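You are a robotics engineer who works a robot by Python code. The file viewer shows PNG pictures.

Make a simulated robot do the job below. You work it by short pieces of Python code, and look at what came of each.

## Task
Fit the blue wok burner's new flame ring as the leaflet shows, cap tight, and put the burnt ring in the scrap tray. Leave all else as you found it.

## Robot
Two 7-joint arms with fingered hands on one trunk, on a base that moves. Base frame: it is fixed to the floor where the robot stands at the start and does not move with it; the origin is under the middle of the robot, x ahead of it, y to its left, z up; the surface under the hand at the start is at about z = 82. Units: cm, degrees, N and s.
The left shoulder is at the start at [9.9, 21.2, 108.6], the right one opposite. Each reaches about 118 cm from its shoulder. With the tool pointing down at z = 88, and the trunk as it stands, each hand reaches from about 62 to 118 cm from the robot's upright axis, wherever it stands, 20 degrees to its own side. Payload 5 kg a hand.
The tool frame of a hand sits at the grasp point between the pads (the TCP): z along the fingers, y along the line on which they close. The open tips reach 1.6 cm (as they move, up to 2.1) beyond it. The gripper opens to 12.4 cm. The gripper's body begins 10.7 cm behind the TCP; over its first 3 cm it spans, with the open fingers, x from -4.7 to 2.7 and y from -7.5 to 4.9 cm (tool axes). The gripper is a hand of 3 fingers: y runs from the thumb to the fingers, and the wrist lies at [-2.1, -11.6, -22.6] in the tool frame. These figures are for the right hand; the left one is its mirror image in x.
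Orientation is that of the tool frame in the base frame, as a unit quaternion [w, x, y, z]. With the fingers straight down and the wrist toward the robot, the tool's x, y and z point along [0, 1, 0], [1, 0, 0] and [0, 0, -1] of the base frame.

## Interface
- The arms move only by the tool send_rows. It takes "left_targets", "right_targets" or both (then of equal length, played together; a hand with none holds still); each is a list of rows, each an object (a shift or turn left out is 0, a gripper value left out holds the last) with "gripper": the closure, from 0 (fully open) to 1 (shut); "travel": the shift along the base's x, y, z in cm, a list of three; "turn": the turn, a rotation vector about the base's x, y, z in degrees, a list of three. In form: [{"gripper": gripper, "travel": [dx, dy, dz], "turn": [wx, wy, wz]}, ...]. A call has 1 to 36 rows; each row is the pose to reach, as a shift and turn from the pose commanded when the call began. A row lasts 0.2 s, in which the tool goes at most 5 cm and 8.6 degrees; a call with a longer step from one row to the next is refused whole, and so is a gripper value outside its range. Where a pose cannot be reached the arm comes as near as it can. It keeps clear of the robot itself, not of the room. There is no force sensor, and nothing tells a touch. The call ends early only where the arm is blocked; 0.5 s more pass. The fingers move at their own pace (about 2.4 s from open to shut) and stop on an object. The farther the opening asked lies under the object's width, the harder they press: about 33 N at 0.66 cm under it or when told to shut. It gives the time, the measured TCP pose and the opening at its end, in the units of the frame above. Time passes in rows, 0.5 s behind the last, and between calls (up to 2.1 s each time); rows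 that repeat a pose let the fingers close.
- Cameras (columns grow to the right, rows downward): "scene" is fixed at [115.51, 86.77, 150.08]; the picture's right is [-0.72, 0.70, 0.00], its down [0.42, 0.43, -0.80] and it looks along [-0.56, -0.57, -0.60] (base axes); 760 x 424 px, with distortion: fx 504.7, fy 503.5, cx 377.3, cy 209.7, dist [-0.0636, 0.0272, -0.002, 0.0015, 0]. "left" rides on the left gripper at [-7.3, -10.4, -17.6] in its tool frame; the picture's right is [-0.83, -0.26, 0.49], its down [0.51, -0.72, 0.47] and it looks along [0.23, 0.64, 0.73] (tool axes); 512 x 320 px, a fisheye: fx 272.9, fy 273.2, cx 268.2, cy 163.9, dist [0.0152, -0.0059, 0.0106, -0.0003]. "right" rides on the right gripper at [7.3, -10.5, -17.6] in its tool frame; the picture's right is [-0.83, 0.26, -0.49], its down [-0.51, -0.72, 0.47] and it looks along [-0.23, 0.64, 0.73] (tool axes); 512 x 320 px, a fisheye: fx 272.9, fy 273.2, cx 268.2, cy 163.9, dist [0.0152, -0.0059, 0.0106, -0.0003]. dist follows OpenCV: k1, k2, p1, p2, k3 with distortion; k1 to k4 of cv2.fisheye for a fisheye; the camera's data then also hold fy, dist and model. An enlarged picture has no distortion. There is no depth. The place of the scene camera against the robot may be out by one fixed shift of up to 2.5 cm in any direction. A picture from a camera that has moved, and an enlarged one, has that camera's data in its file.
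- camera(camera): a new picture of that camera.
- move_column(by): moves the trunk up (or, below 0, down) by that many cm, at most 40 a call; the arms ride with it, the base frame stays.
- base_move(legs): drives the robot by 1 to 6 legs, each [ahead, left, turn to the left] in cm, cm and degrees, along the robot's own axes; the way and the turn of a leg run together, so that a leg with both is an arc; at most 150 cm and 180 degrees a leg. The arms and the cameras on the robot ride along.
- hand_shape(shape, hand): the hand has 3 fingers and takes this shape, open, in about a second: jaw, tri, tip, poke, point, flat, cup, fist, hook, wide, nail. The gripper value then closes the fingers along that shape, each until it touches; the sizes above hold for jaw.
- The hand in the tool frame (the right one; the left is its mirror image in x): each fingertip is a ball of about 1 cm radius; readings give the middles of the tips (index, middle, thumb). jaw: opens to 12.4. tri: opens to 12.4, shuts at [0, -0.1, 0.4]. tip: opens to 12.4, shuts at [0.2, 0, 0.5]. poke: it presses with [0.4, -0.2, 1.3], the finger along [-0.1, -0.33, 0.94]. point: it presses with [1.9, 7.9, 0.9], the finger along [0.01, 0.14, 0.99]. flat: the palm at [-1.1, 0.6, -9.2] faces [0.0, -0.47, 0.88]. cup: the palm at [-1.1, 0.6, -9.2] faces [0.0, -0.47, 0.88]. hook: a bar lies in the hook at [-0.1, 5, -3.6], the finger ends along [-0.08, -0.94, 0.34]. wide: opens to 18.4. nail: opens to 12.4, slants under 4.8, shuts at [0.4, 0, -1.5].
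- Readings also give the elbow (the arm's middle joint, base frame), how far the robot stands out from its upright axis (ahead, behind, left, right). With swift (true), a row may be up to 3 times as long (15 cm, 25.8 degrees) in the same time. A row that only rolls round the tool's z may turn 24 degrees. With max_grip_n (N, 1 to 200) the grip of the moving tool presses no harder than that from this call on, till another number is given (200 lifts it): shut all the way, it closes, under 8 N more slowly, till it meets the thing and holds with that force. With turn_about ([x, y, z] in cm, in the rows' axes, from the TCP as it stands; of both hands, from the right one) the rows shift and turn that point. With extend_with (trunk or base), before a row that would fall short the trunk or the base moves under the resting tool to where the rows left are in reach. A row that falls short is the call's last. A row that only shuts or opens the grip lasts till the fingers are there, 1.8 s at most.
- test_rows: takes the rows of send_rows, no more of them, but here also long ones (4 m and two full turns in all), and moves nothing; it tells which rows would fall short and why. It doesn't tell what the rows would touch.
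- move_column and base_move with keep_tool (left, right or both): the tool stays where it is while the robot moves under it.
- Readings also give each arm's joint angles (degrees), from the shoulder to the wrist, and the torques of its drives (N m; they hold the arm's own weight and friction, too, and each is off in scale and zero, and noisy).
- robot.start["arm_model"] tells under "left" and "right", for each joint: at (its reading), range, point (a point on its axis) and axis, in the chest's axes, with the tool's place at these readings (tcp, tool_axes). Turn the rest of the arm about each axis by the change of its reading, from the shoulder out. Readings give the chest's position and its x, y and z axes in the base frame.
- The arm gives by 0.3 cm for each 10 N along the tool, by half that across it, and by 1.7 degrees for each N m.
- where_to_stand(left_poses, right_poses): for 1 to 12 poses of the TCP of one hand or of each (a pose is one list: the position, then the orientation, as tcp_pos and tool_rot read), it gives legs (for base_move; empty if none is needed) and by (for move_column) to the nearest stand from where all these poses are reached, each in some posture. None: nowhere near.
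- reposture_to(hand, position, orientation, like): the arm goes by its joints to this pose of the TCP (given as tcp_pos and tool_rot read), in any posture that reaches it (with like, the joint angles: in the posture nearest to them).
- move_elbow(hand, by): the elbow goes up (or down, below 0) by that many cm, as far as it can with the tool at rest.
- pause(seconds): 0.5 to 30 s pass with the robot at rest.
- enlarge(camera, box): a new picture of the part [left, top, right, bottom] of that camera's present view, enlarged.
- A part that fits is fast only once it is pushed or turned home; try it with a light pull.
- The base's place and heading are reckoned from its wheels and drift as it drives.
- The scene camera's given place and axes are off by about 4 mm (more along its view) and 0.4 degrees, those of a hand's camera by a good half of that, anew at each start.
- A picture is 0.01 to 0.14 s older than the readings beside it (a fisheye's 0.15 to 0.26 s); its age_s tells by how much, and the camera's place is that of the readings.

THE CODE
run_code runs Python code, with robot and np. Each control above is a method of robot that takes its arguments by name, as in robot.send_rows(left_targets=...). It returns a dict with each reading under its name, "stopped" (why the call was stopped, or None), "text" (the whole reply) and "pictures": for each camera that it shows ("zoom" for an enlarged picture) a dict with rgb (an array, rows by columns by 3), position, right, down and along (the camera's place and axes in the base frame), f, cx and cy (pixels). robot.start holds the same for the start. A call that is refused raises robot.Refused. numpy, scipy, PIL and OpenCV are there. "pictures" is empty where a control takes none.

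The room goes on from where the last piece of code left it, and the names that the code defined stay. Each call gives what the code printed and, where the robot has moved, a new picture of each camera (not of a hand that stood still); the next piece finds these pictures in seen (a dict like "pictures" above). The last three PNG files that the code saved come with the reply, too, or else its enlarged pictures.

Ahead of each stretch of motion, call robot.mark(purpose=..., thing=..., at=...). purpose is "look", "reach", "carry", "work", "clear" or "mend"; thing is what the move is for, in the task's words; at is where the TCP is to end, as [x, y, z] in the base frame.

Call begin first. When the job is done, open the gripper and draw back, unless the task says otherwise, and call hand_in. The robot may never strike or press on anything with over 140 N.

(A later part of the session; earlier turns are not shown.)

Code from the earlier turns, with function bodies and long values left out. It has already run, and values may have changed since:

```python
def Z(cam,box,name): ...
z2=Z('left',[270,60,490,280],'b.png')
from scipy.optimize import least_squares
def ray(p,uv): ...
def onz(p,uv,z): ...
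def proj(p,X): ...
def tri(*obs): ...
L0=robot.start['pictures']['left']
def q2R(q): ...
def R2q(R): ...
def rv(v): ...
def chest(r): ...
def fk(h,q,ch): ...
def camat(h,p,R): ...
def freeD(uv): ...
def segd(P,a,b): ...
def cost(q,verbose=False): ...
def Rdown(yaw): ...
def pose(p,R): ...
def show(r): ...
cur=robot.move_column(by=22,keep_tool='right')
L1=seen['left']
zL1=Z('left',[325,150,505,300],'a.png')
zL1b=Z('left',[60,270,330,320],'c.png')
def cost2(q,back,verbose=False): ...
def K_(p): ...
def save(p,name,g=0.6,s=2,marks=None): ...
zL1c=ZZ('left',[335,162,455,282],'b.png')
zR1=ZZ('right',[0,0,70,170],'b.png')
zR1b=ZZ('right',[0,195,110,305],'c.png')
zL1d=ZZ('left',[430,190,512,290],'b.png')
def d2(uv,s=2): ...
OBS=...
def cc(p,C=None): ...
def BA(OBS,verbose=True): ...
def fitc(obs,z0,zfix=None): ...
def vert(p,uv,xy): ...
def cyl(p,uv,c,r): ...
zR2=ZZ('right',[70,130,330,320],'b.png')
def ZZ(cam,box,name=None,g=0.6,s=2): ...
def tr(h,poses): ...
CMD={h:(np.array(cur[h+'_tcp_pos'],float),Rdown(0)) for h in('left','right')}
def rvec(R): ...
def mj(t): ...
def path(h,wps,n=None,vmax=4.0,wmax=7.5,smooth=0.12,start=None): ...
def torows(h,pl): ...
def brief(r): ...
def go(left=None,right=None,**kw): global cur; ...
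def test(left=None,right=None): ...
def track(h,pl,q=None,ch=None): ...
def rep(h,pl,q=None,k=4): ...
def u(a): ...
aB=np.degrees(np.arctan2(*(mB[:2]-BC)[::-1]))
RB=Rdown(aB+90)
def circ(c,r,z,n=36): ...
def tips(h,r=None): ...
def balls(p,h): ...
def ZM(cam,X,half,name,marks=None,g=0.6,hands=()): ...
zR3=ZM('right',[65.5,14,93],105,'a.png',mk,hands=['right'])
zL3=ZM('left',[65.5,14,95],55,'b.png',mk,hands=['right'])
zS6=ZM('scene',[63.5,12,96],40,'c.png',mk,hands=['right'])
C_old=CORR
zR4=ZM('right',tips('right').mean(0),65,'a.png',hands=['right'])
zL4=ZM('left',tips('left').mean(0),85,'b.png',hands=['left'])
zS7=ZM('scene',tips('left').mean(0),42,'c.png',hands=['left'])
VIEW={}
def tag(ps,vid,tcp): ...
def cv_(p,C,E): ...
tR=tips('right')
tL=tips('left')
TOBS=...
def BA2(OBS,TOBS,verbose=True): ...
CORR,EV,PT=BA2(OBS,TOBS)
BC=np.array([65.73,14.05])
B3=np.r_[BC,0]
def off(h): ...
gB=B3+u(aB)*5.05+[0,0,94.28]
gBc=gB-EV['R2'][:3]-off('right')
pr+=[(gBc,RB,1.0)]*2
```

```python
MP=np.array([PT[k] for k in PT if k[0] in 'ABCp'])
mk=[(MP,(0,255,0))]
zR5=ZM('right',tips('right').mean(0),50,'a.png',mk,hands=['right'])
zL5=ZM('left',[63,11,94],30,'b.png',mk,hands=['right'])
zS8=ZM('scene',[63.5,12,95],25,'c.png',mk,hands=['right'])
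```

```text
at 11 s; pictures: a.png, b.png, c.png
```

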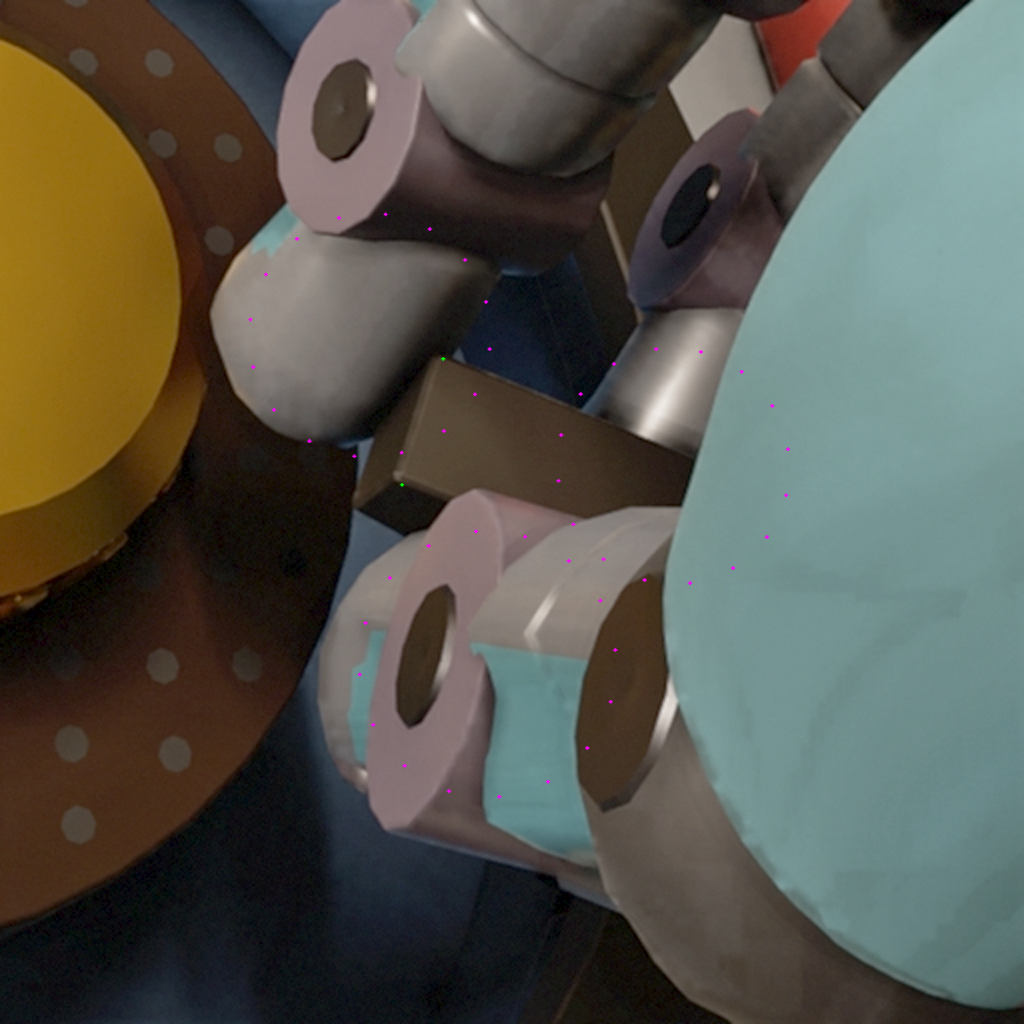

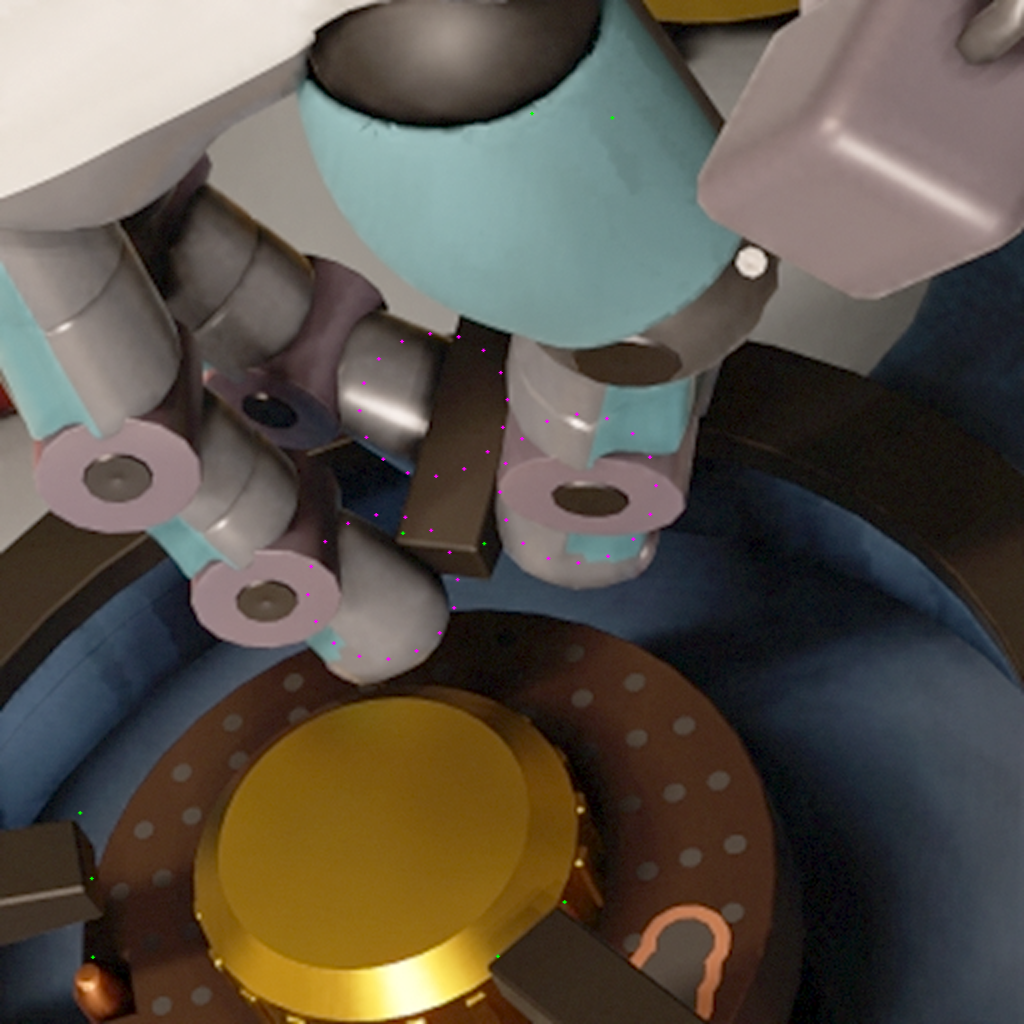

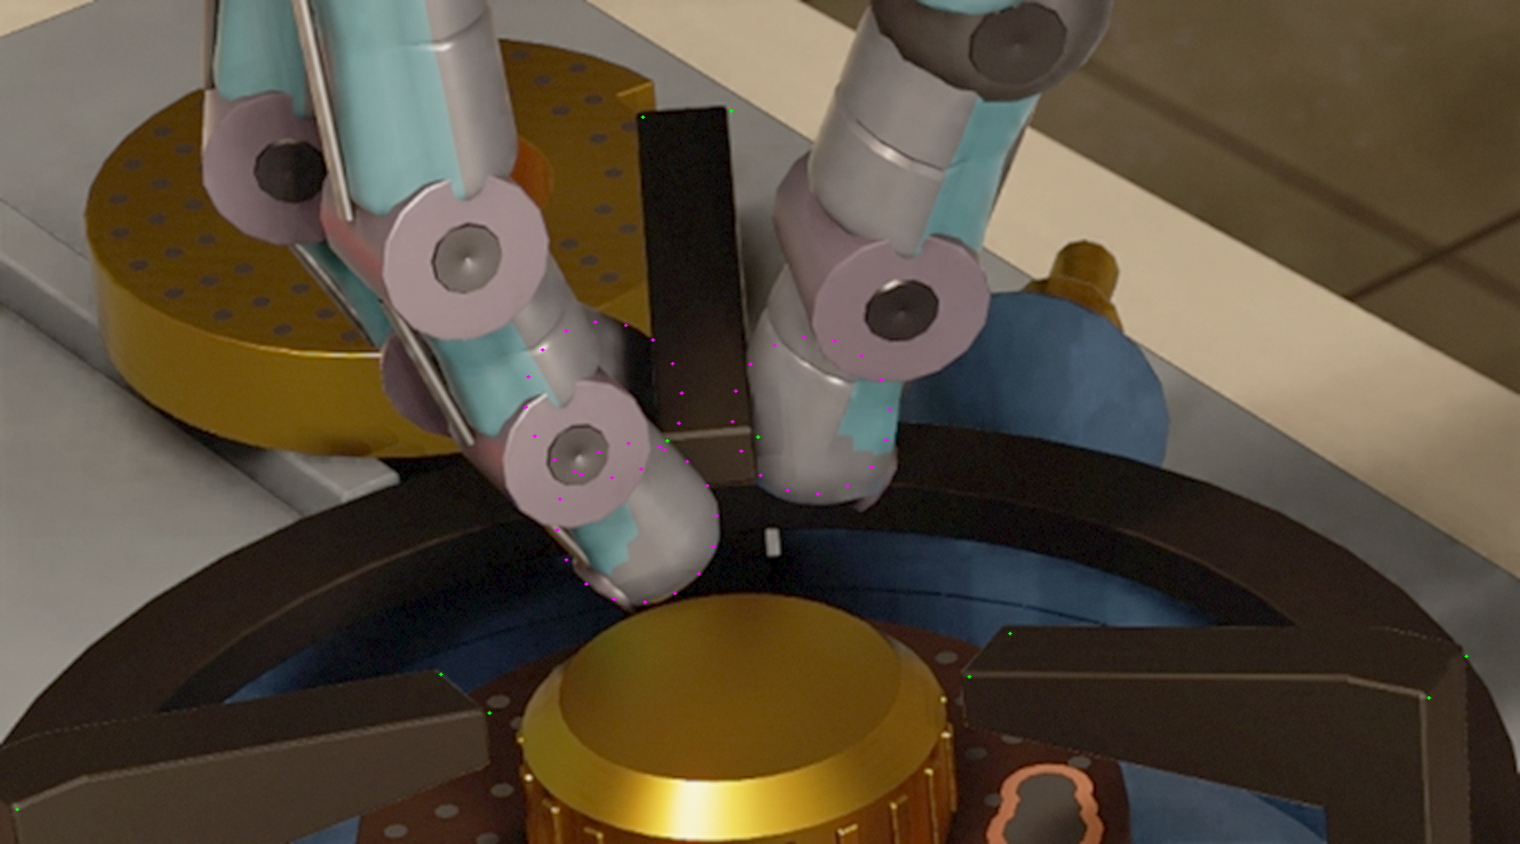

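```python
gB2=gBc+u(aB)*0.8+[0,0,0.2]
robot.mark(purpose='mend',thing='pan support',at=gB2.tolist())
pr=[(gBc,RB,0.78),(gBc+(gB2-gBc)*0.5,RB,0.78),(gB2,RB,0.78),(gB2,RB,1.0),(gB2,RB,1.0)]
r=go(right=pr);print(tips('right'))
zR5=ZM('right',tips('right').mean(0),50,'a.png',mk,hands=['right'])
zL5=ZM('left',[63,11,94],30,'b.png',mk,hands=['right'])
```

```text
t 15.3 stopped None
left [ 70.04  34.82 120.04] err [ 0.04 -0.18  0.04] rot err [ 0.01 -0.11  0.1 ] open 7.31 
  q [81.2, 50.3, -28.7, 89.2, 98.4, -102.0, -45.3] elbow [34.29, 56.95, 118.11] 
  tips [[-0.74, 4.69, 0.57], [1.54, 4.6, 0.54], [0.04, -4.81, 0.24]] tq [35.24, 13.73, 16.68, 8.57, 0.63, 1.01, 0.31]
right [62.29  9.46 94.43] err [-0.03  0.05  0.17] rot err [-0.1  -0.05 -0.02] open 1.07 
  q [108.5, 12.5, -105.4, 107.3, -123.3, 101.4, -46.7] elbow [53.02, -28.22, 128.31] 
  tips [[0.79, 1.5, 0.4], [-1.52, 1.65, 0.39], [0.1, -1.08, 0.17]] tq [63.91, -0.48, 14.99, 1.52, -0.84, 0.71, 0.21]
chest [3.37, -0.06, 131.47] [0.21, 0.38, -0.1]
[[63.97  9.2  94.03]
 [62.71  7.25 94.04]
 [61.48 10.18 94.26]]
at 15 s; pictures: scene, right, a.png, b.png
```

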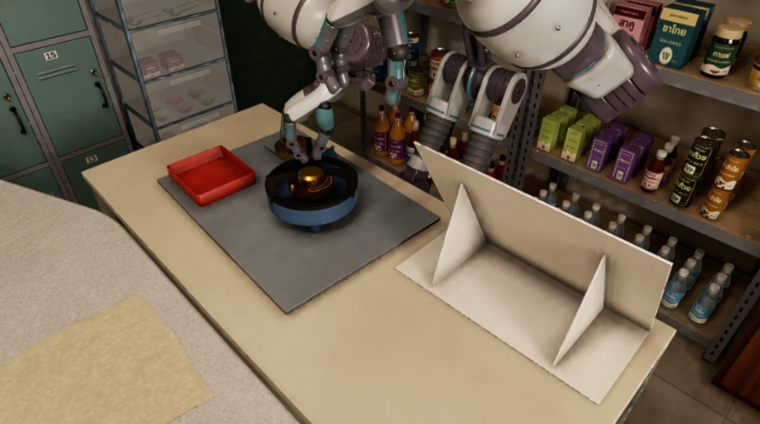

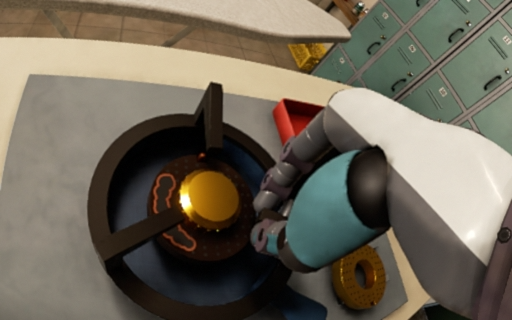

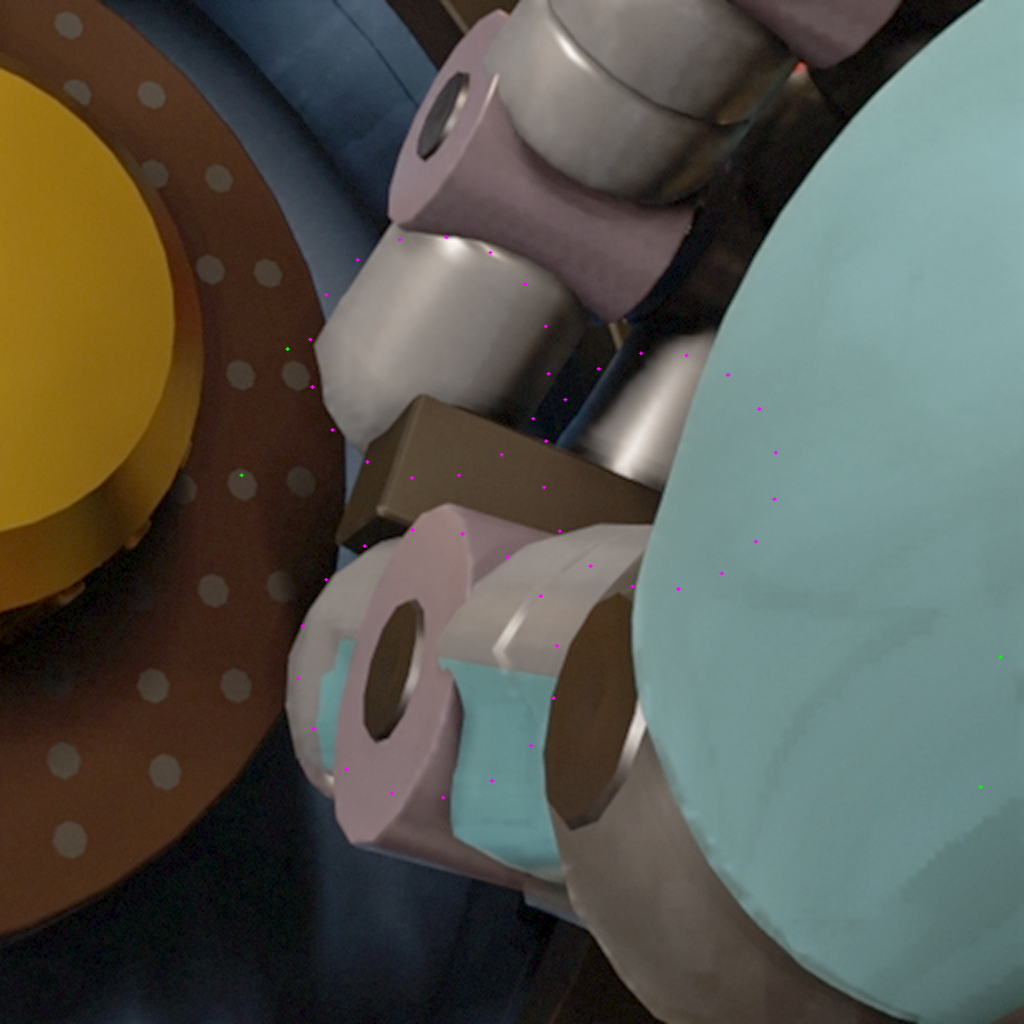

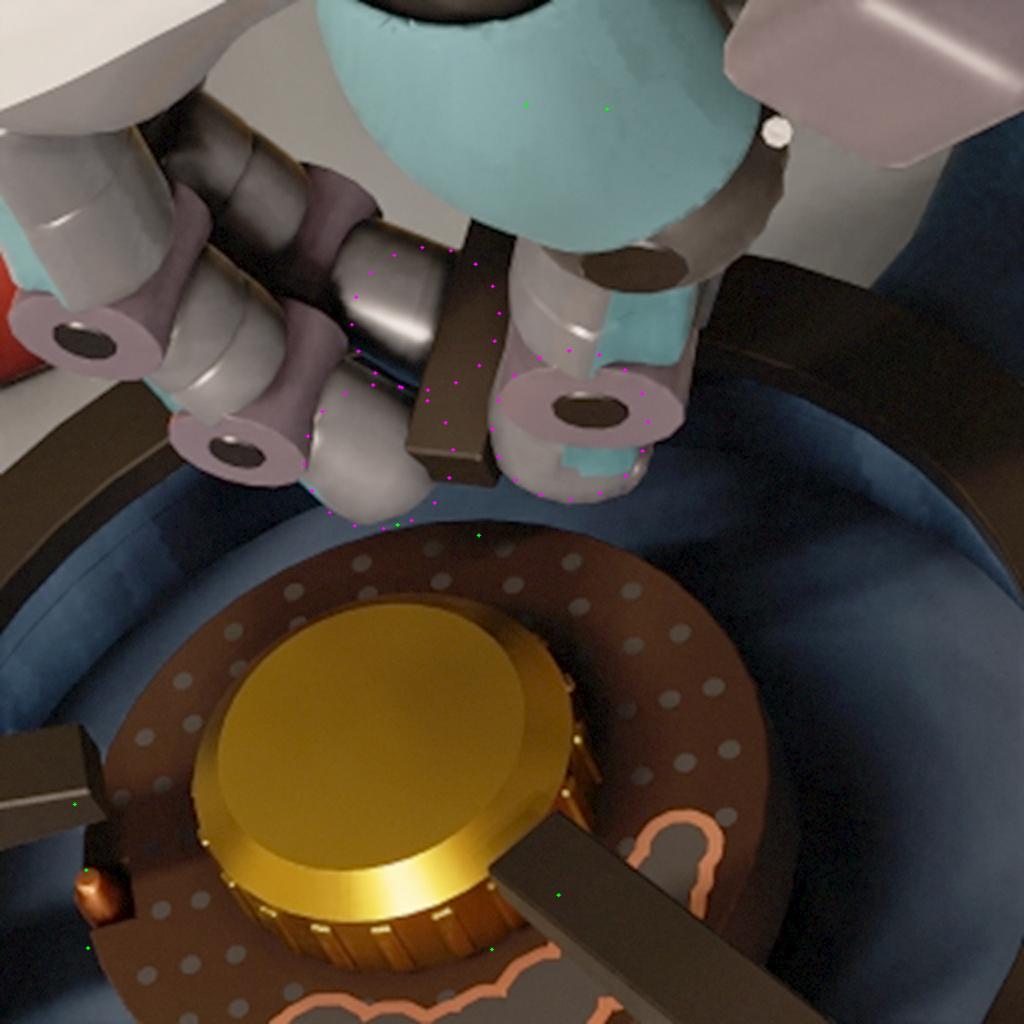

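```python
zR6=ZM('right',[65,13,93],100,'a.png')
zL6=ZM('left',[65,13,93],55,'b.png')
zS9=ZM('scene',[65,13,91],38,'c.png')
```

```text
at 15 s; pictures: a.png, b.png, c.png
```

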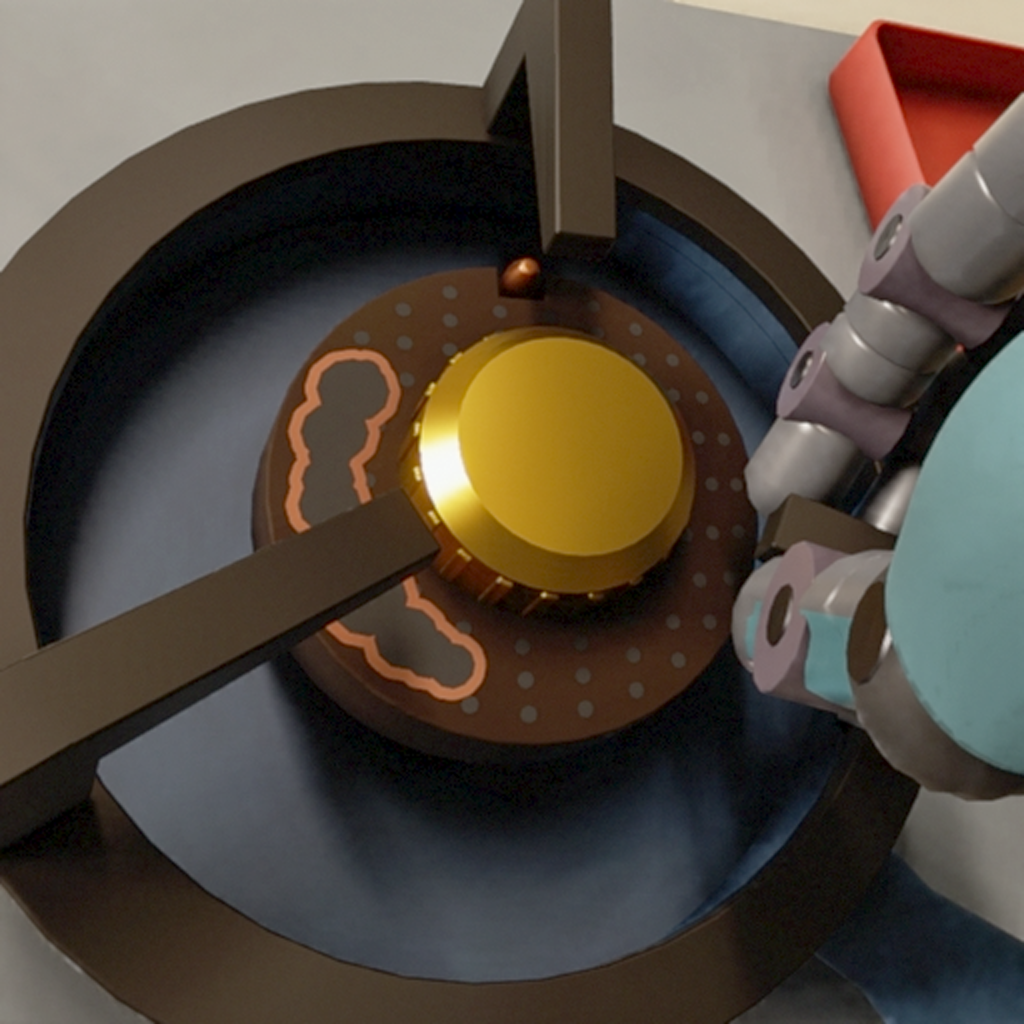

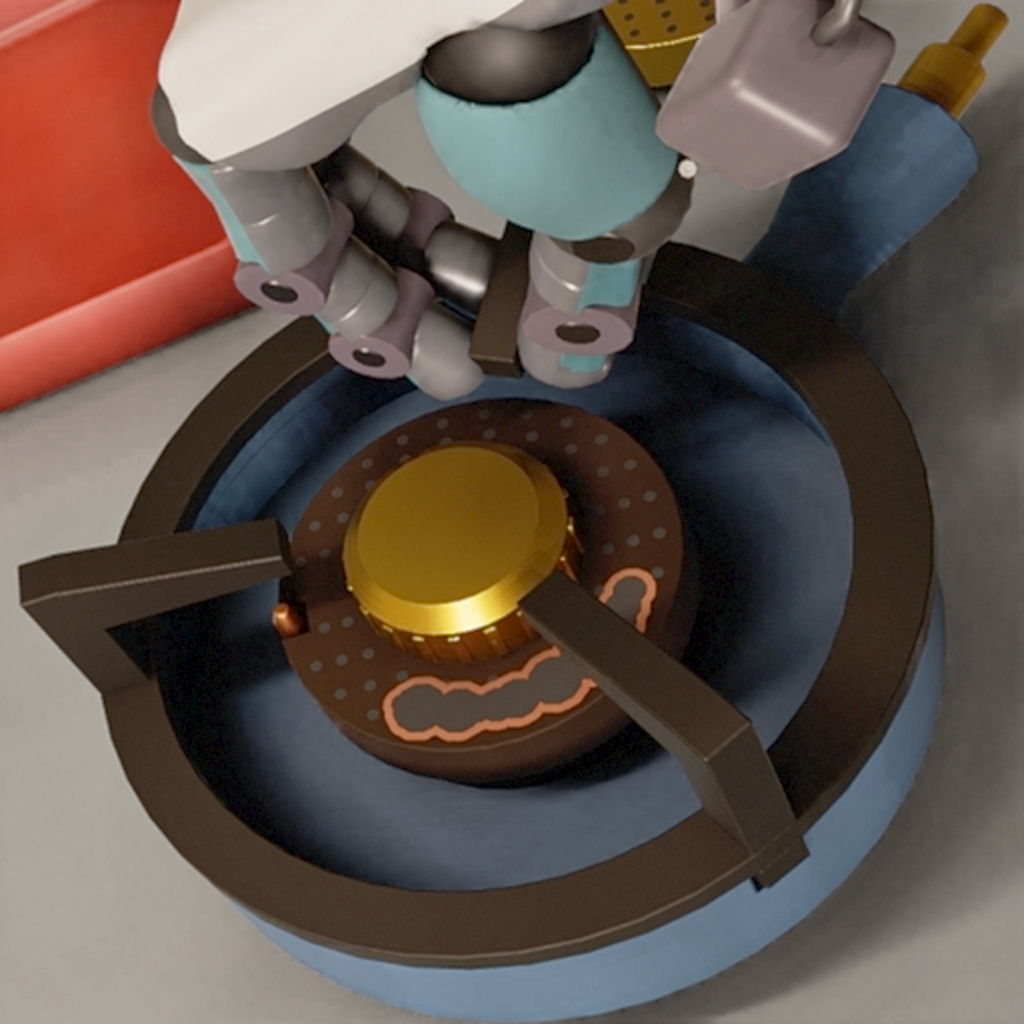

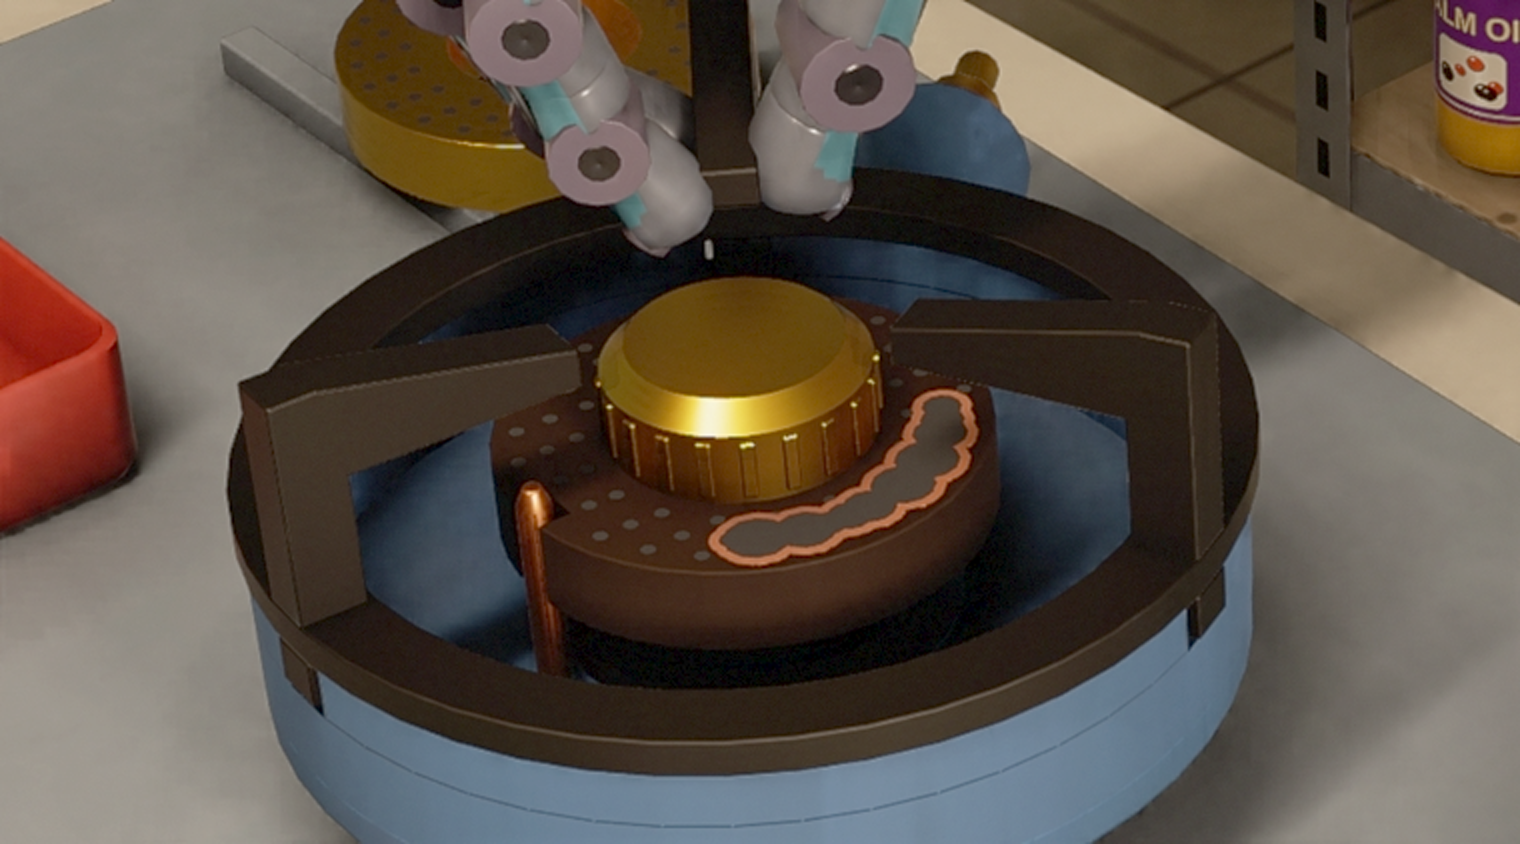

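```python
SUP={k:PT[k]-B3 for k in PT if k[0] in 'ABC'}
def posefit(obs,model,x0=None,E=None,dof=6):
    """obs: list of (pic,{name:uv}); returns t (xyz of model origin at z=ZR), rotvec"""
    ZR=np.array([0,0,91.])
    def T(x,P): 
        x=np.r_[x[:2],0,0,0,x[2]] if dof==3 else x
        return rv(x[3:])@(P-ZR)+ZR+x[:3]
    def f(x):
        r=[]
        for p,d in obs:
            q=cv_(p,CORR,E or {})
            for k,uv in d.items(): r+=list(np.cross(ray(q,d2(uv)),T(x,model[k])-q['position']))
        return np.array(r)
    x0=np.r_[BC,0,0,0,0] if x0 is None else np.array(x0,float)
    s=least_squares(f,x0 if dof==6 else x0[[0,1,5]]);print('fit',s.x,'max res %.3f'%np.abs(s.fun).max());return s.x,(lambda P:T(s.x,P))
zL6['vid']='L2'
oS=(zS9,dict(A2=(238,383),A1=(266,409),A4=(547,324),A3=(574,351),C3=(893,329),C4=(917,299),C1=(1190,345),C2=(1215,316),B3=(700,173),B4=(756,169)))
oL=(zL6,dict(A2=(19,566),A1=(22,604),A4=(277,519),A3=(284,558),B3=(470,356),B4=(516,360),C3=(517,602),C4=(557,571),C1=(709,757),C2=(751,724)))
oR=(zR6,dict(A3=(556,233),A4=(615,236),C3=(402,488),C4=(439,548),B3=(791,495),B4=(771,545)))
posefit([oS],SUP,dof=3);posefit([oL],SUP,E=EV,dof=3);posefit([oS,oL],SUP,E=EV)
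x,T=posefit([oR],SUP)
p=np.array(cur['right_tcp_pos']);R=q2R(cur['right_tool_rot'])
for k in('B1','B2','B3','B4'): print(k,R.T@(T(SUP[k])-p))
print(cur['right_fingertips'])
```

```text
fit [65.38 12.97 -0.7 ] max res 0.056
fit [65.37 12.59 -0.34] max res 0.081
fit [65.32 12.66 -0.04 -0.6  -0.01 -0.34] max res 0.172
fit [65.28 12.98 -0.01  0.94  0.1  -0.75] max res 0.040
B1 [-5.24  0.8  -1.13]
B2 [-5.21 -0.35 -1.16]
B3 [ 0.95  0.84 -0.05]
B4 [ 0.93 -0.3  -0.01]
[[0.79, 1.5, 0.4], [-1.52, 1.65, 0.39], [0.1, -1.08, 0.17]]
at 15 s; pictures: none, as the robot has not moved
```

```python
aB2=aB-0.6
gB3=gB2+u(aB2)*0.8+u(aB2+90)*0.15+[0,0,-0.1]
robot.mark(purpose='mend',thing='pan support',at=gB3.tolist())
r=go(right=[(gB2,RB,0.72)])
assert cur['right_opening']>2.6
r=go(right=[((gB2+gB3)/2,RB,0.72),(gB3,RB,0.72),(gB3,RB,0.8),(gB3,RB,1.0),(gB3,RB,1.0)])
zR5=ZM('right',tips('right').mean(0),50,'a.png',hands=['right'])
zR6=ZM('right',[65,13,93],100,'b.png')
```

```text
t 17.4 stopped None
left [ 70.04  34.97 120.  ] err [ 0.04 -0.03  0.  ] rot err [ 0.01 -0.11  0.1 ] open 7.31 
  q [81.2, 50.3, -28.7, 89.2, 98.4, -102.0, -45.3] elbow [34.29, 56.95, 118.11] 
  tips [[-0.74, 4.69, 0.57], [1.54, 4.6, 0.54], [0.04, -4.81, 0.24]] tq [37.24, 13.07, 16.87, 8.65, 0.8, 0.81, 0.27]
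right [62.3   9.44 94.46] err [-0.02  0.03  0.2 ] rot err [-0.1  -0.05 -0.02] open 3.45 
  q [108.6, 12.5, -105.3, 107.3, -123.3, 101.3, -46.8] elbow [52.47, -28.36, 128.39] 
  tips [[0.82, 2.72, 0.49], [-1.53, 2.74, 0.37], [-0.08, -2.85, 0.39]] tq [60.26, -1.01, 14.15, 1.8, -0.72, 0.43, 0.14]
chest [3.35, -0.07, 131.47] [0.21, 0.38, -0.1]
t 20.4 stopped None
left [ 70.08  34.94 120.  ] err [ 0.08 -0.06  0.  ] rot err [ 0.01 -0.11  0.1 ] open 7.31 
  q [81.2, 50.3, -28.7, 89.2, 98.4, -102.0, -45.3] elbow [34.56, 57.09, 117.96] 
  tips [[-0.74, 4.69, 0.57], [1.54, 4.6, 0.54], [0.04, -4.81, 0.24]] tq [35.88, 13.36, 16.93, 8.5, 0.8, 0.83, 0.31]
right [62.07  8.63 94.37] err [ 0.12 -0.05  0.21] rot err [-0.1  -0.05  0.03] open 0.52 
  q [108.6, 13.4, -105.6, 108.4, -123.6, 101.4, -46.4] elbow [52.44, -28.71, 128.58] 
  tips [[0.73, 1.28, 0.45], [-1.47, 1.33, 0.54], [0.06, -1.33, 0.34]] tq [59.59, -1.82, 14.11, 3.46, -0.3, 0.35, 0.09]
chest [3.39, -0.09, 131.47] [0.21, 0.38, -0.1]
at 20 s; pictures: scene, right, a.png, b.png
```

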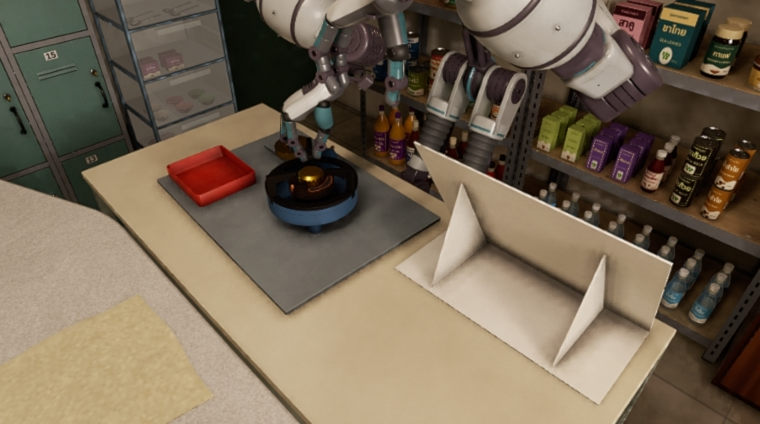

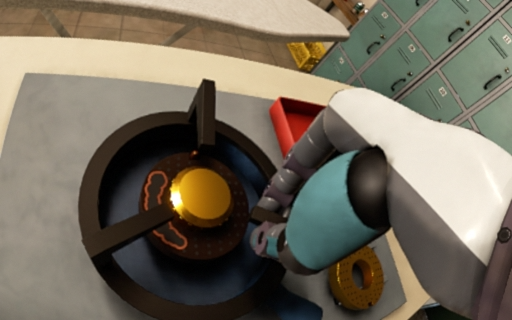

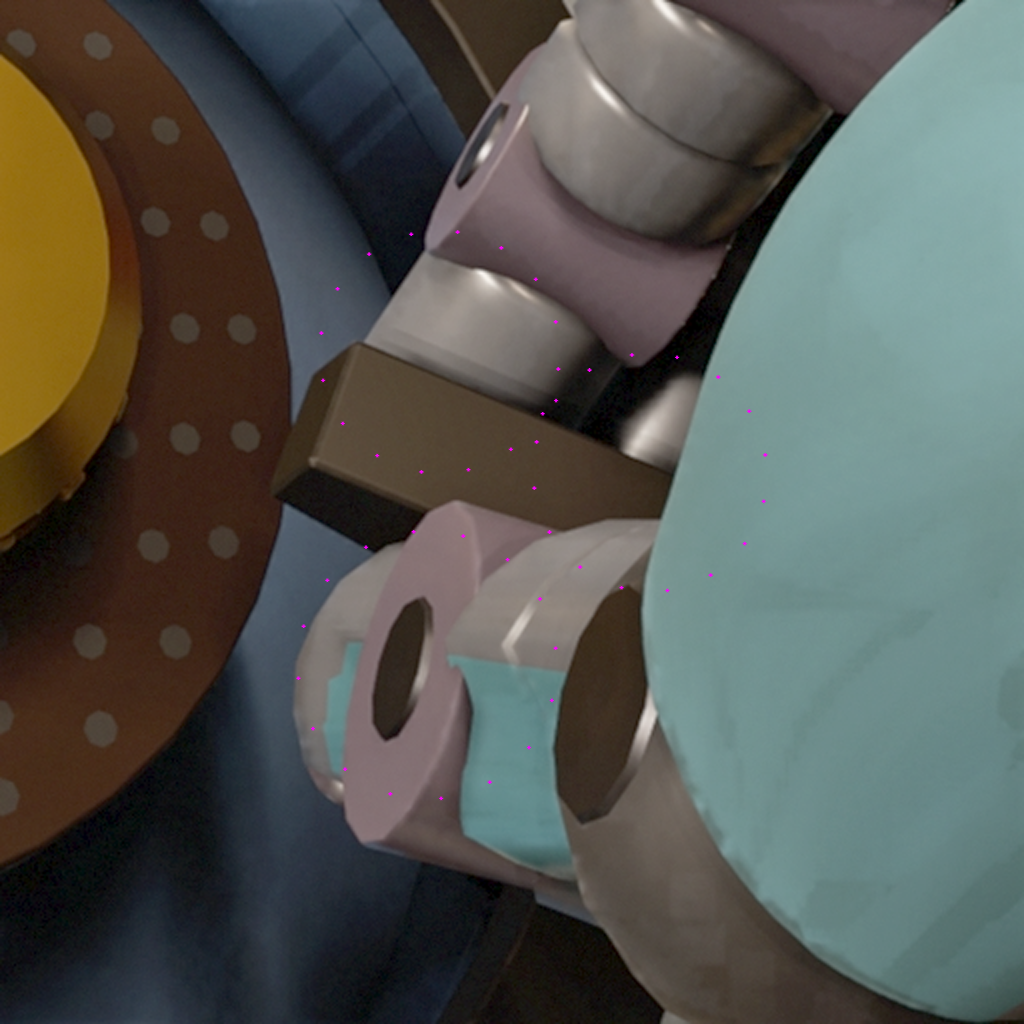

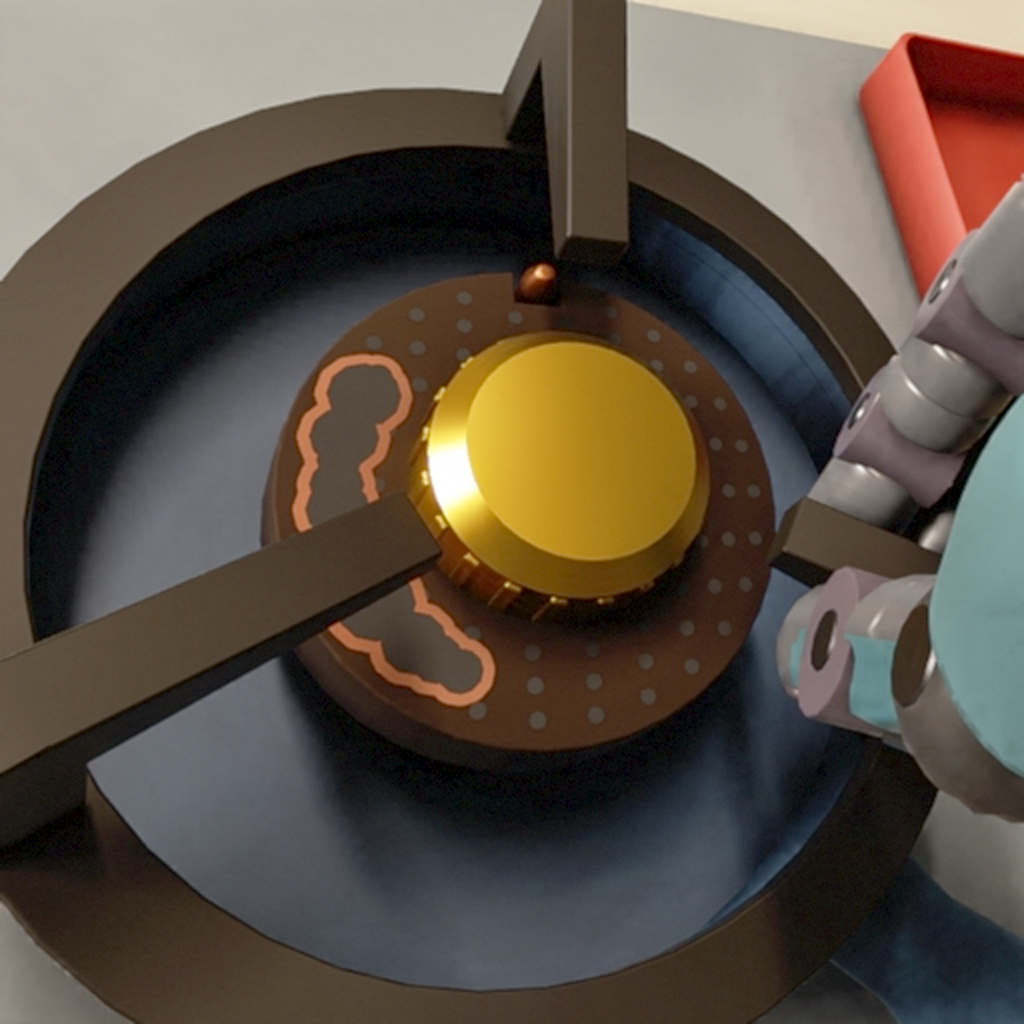

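```python
SUP_seat=(np.array(cur['right_tcp_pos']),CMD['right'])
robot.mark(purpose='carry',thing='pan support',at=(gB3+[0,0,3]).tolist())
r=go(right=path('right',[(gB3+[0,0,3],RB)],vmax=0.8))
zR6=ZM('right',[65,13,96],110,'a.png')
zS9=ZM('scene',[65,13,93],42,'b.png')
```

```text
t 22.3 stopped None
left [ 70.05  34.86 120.02] err [ 0.05 -0.14  0.02] rot err [ 0.01 -0.11  0.1 ] open 7.31 
  q [81.3, 50.3, -28.6, 89.2, 98.5, -102.1, -45.3] elbow [34.56, 57.09, 117.96] 
  tips [[-0.74, 4.69, 0.57], [1.54, 4.6, 0.54], [0.04, -4.81, 0.24]] tq [35.1, 13.79, 16.01, 8.43, 0.67, 0.74, 0.28]
right [62.04  8.7  97.37] err [0.09 0.02 0.21] rot err [-0.46  0.15  0.13] open 0.46 
  q [113.7, 12.8, -106.7, 109.4, -118.7, 100.2, -45.7] elbow [52.67, -28.37, 132.46] 
  tips [[0.84, 1.06, 0.47], [-1.51, 1.21, 0.4], [0.1, -1.39, 0.34]] tq [65.91, 1.03, 15.03, 0.03, -1.16, 0.84, 0.37]
chest [3.34, 0.03, 131.34] [0.21, 0.38, -0.1]
at 22 s; pictures: scene, right, a.png, b.png
```

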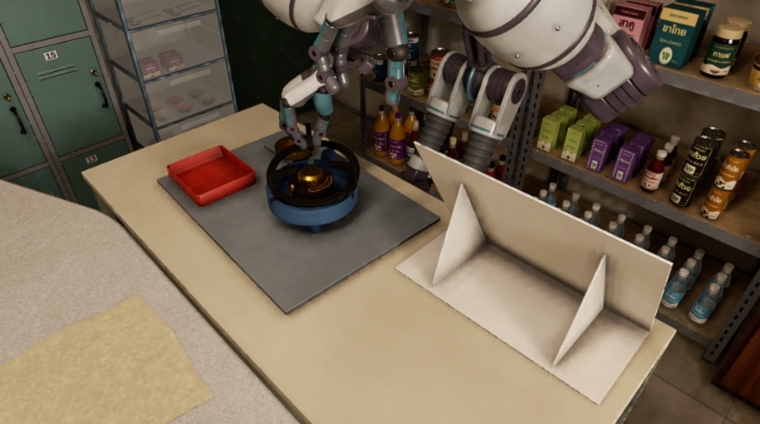

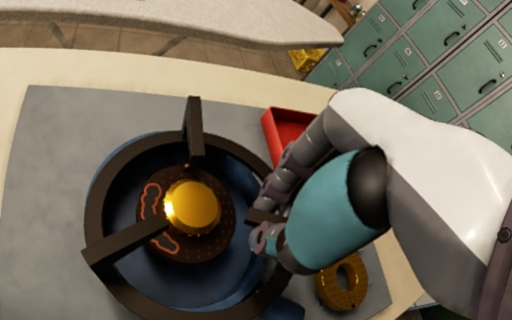

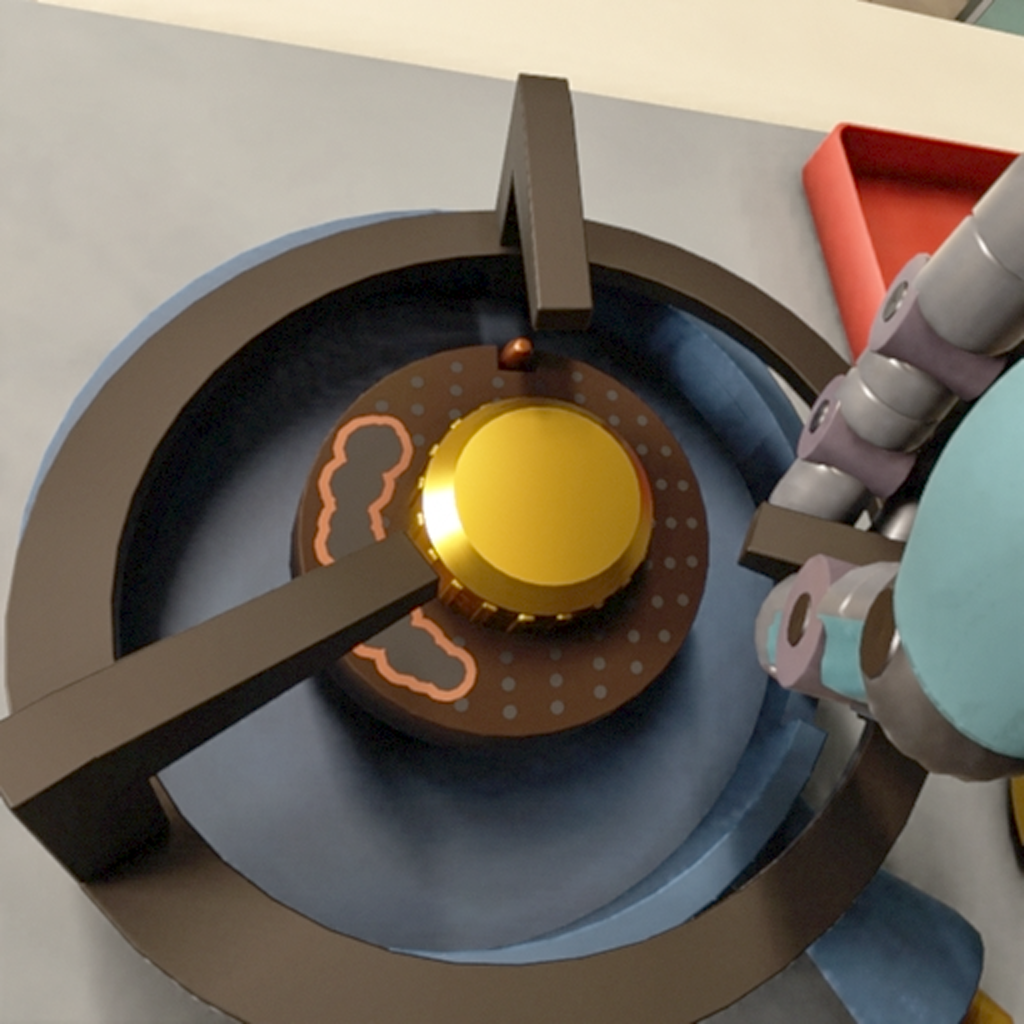

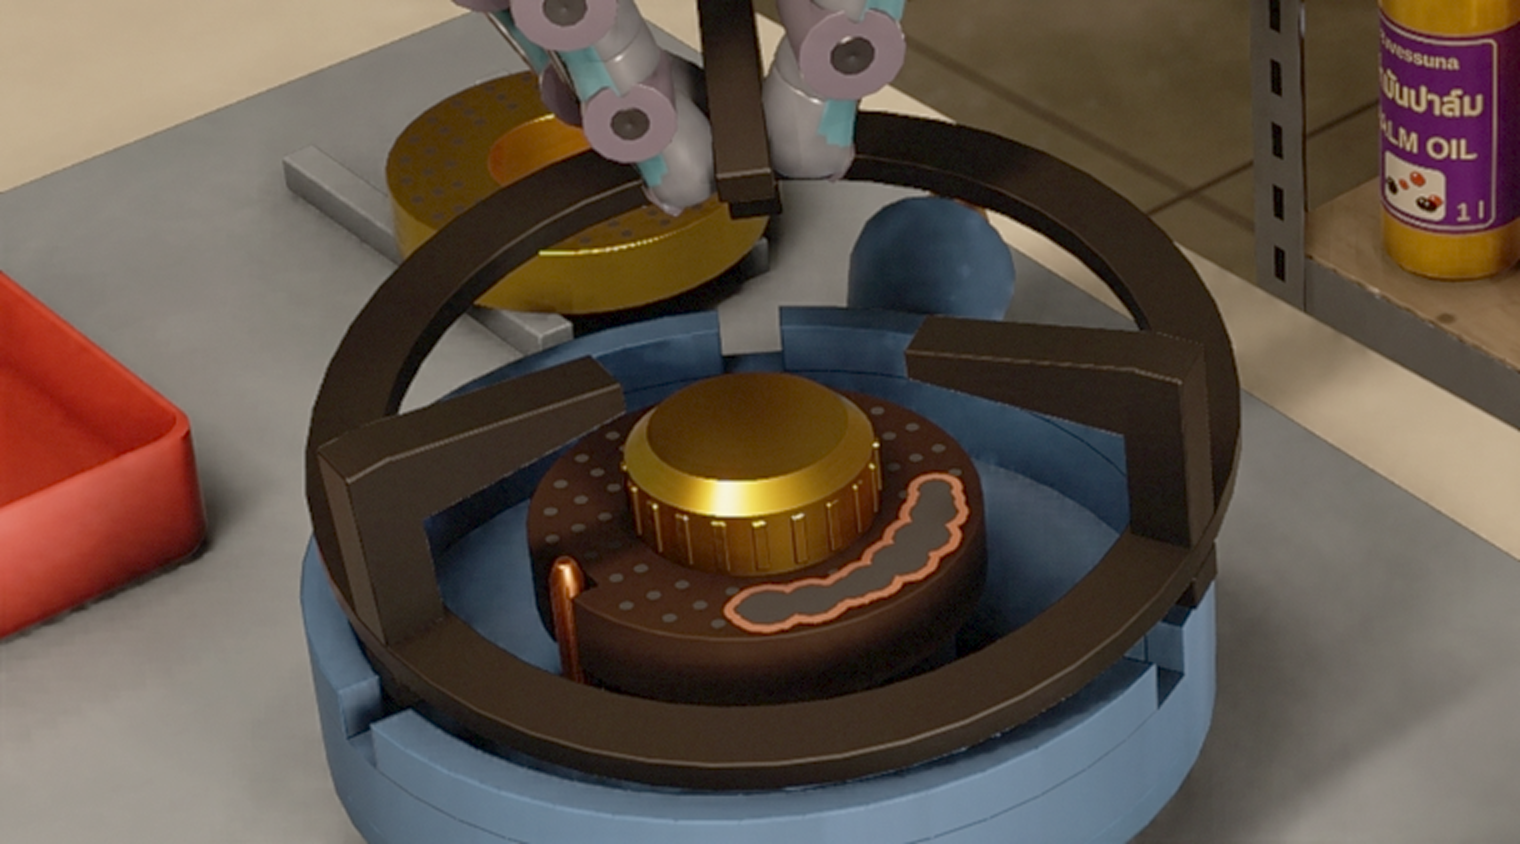

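```python
oS=(zS9,dict(A2=(318,452),A1=(345,478),A4=(589,356),A3=(618,384),C3=(905,353),C4=(928,317),C1=(1181,381),C2=(1203,345),B3=(715,174),B4=(771,170)))
oR=(zR6,dict(A1=(519,74),A2=(567,78),A3=(536,308),A4=(592,311),C3=(404,532),C4=(438,579),C2=(12,808),B3=(769,503),B4=(749,552)))
x,T=posefit([oS,oR],SUP,x0=[65.3,13,1.5,0,0,0])
print('tilt',np.linalg.norm(x[3:5]))
for a in range(-130,230,30): print(a,T(u(a)*9.4+[0,0,90.13]))
for a in (-6.55,113.2,-126.6): print('lug',a,T(u(a)*8.3+[0,0,89.1]),T(u(a)*9.7+[0,0,89.1]))
p=np.array(cur['right_tcp_pos']);R=q2R(cur['right_tool_rot'])
for k in('B1','B2','B3','B4'): print(k,R.T@(T(SUP[k])-p))
zS10=ZM('scene',[70,19,90],18,'a.png',g=0.5)
zL7=ZM('left',[65,13,93],55,'b.png',g=0.5)
```

```text
fit [64.6  12.69  1.95 -7.91  8.36  1.12] max res 0.145
tilt 11.51086231385001
-130 [58.71  5.39 93.96]
-100 [63.13  3.39 93.59]
-70 [67.92  3.86 92.83]
-40 [71.78  6.66 91.86]
-10 [73.68 11.04 90.96]
20 [73.12 15.84 90.37]
50 [70.24 19.76 90.23]
80 [65.82 21.76 90.6 ]
110 [61.04 21.29 91.37]
140 [57.18 18.49 92.33]
170 [55.27 14.1  93.23]
200 [55.83  9.31 93.82]
lug -6.55 [72.51 11.57 90.01] [73.89 11.42 89.83]
lug 113.2 [60.87 19.96 90.53] [60.29 21.22 90.44]
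lug -126.6 [59.63  5.79 92.72] [58.84  4.67 92.99]
B1 [-3.94  0.62 -2.06]
B2 [-3.94 -0.53 -2.11]
B3 [1.9  0.42 0.24]
B4 [ 1.84 -0.71  0.25]
at 22 s; pictures: a.png, b.png
```

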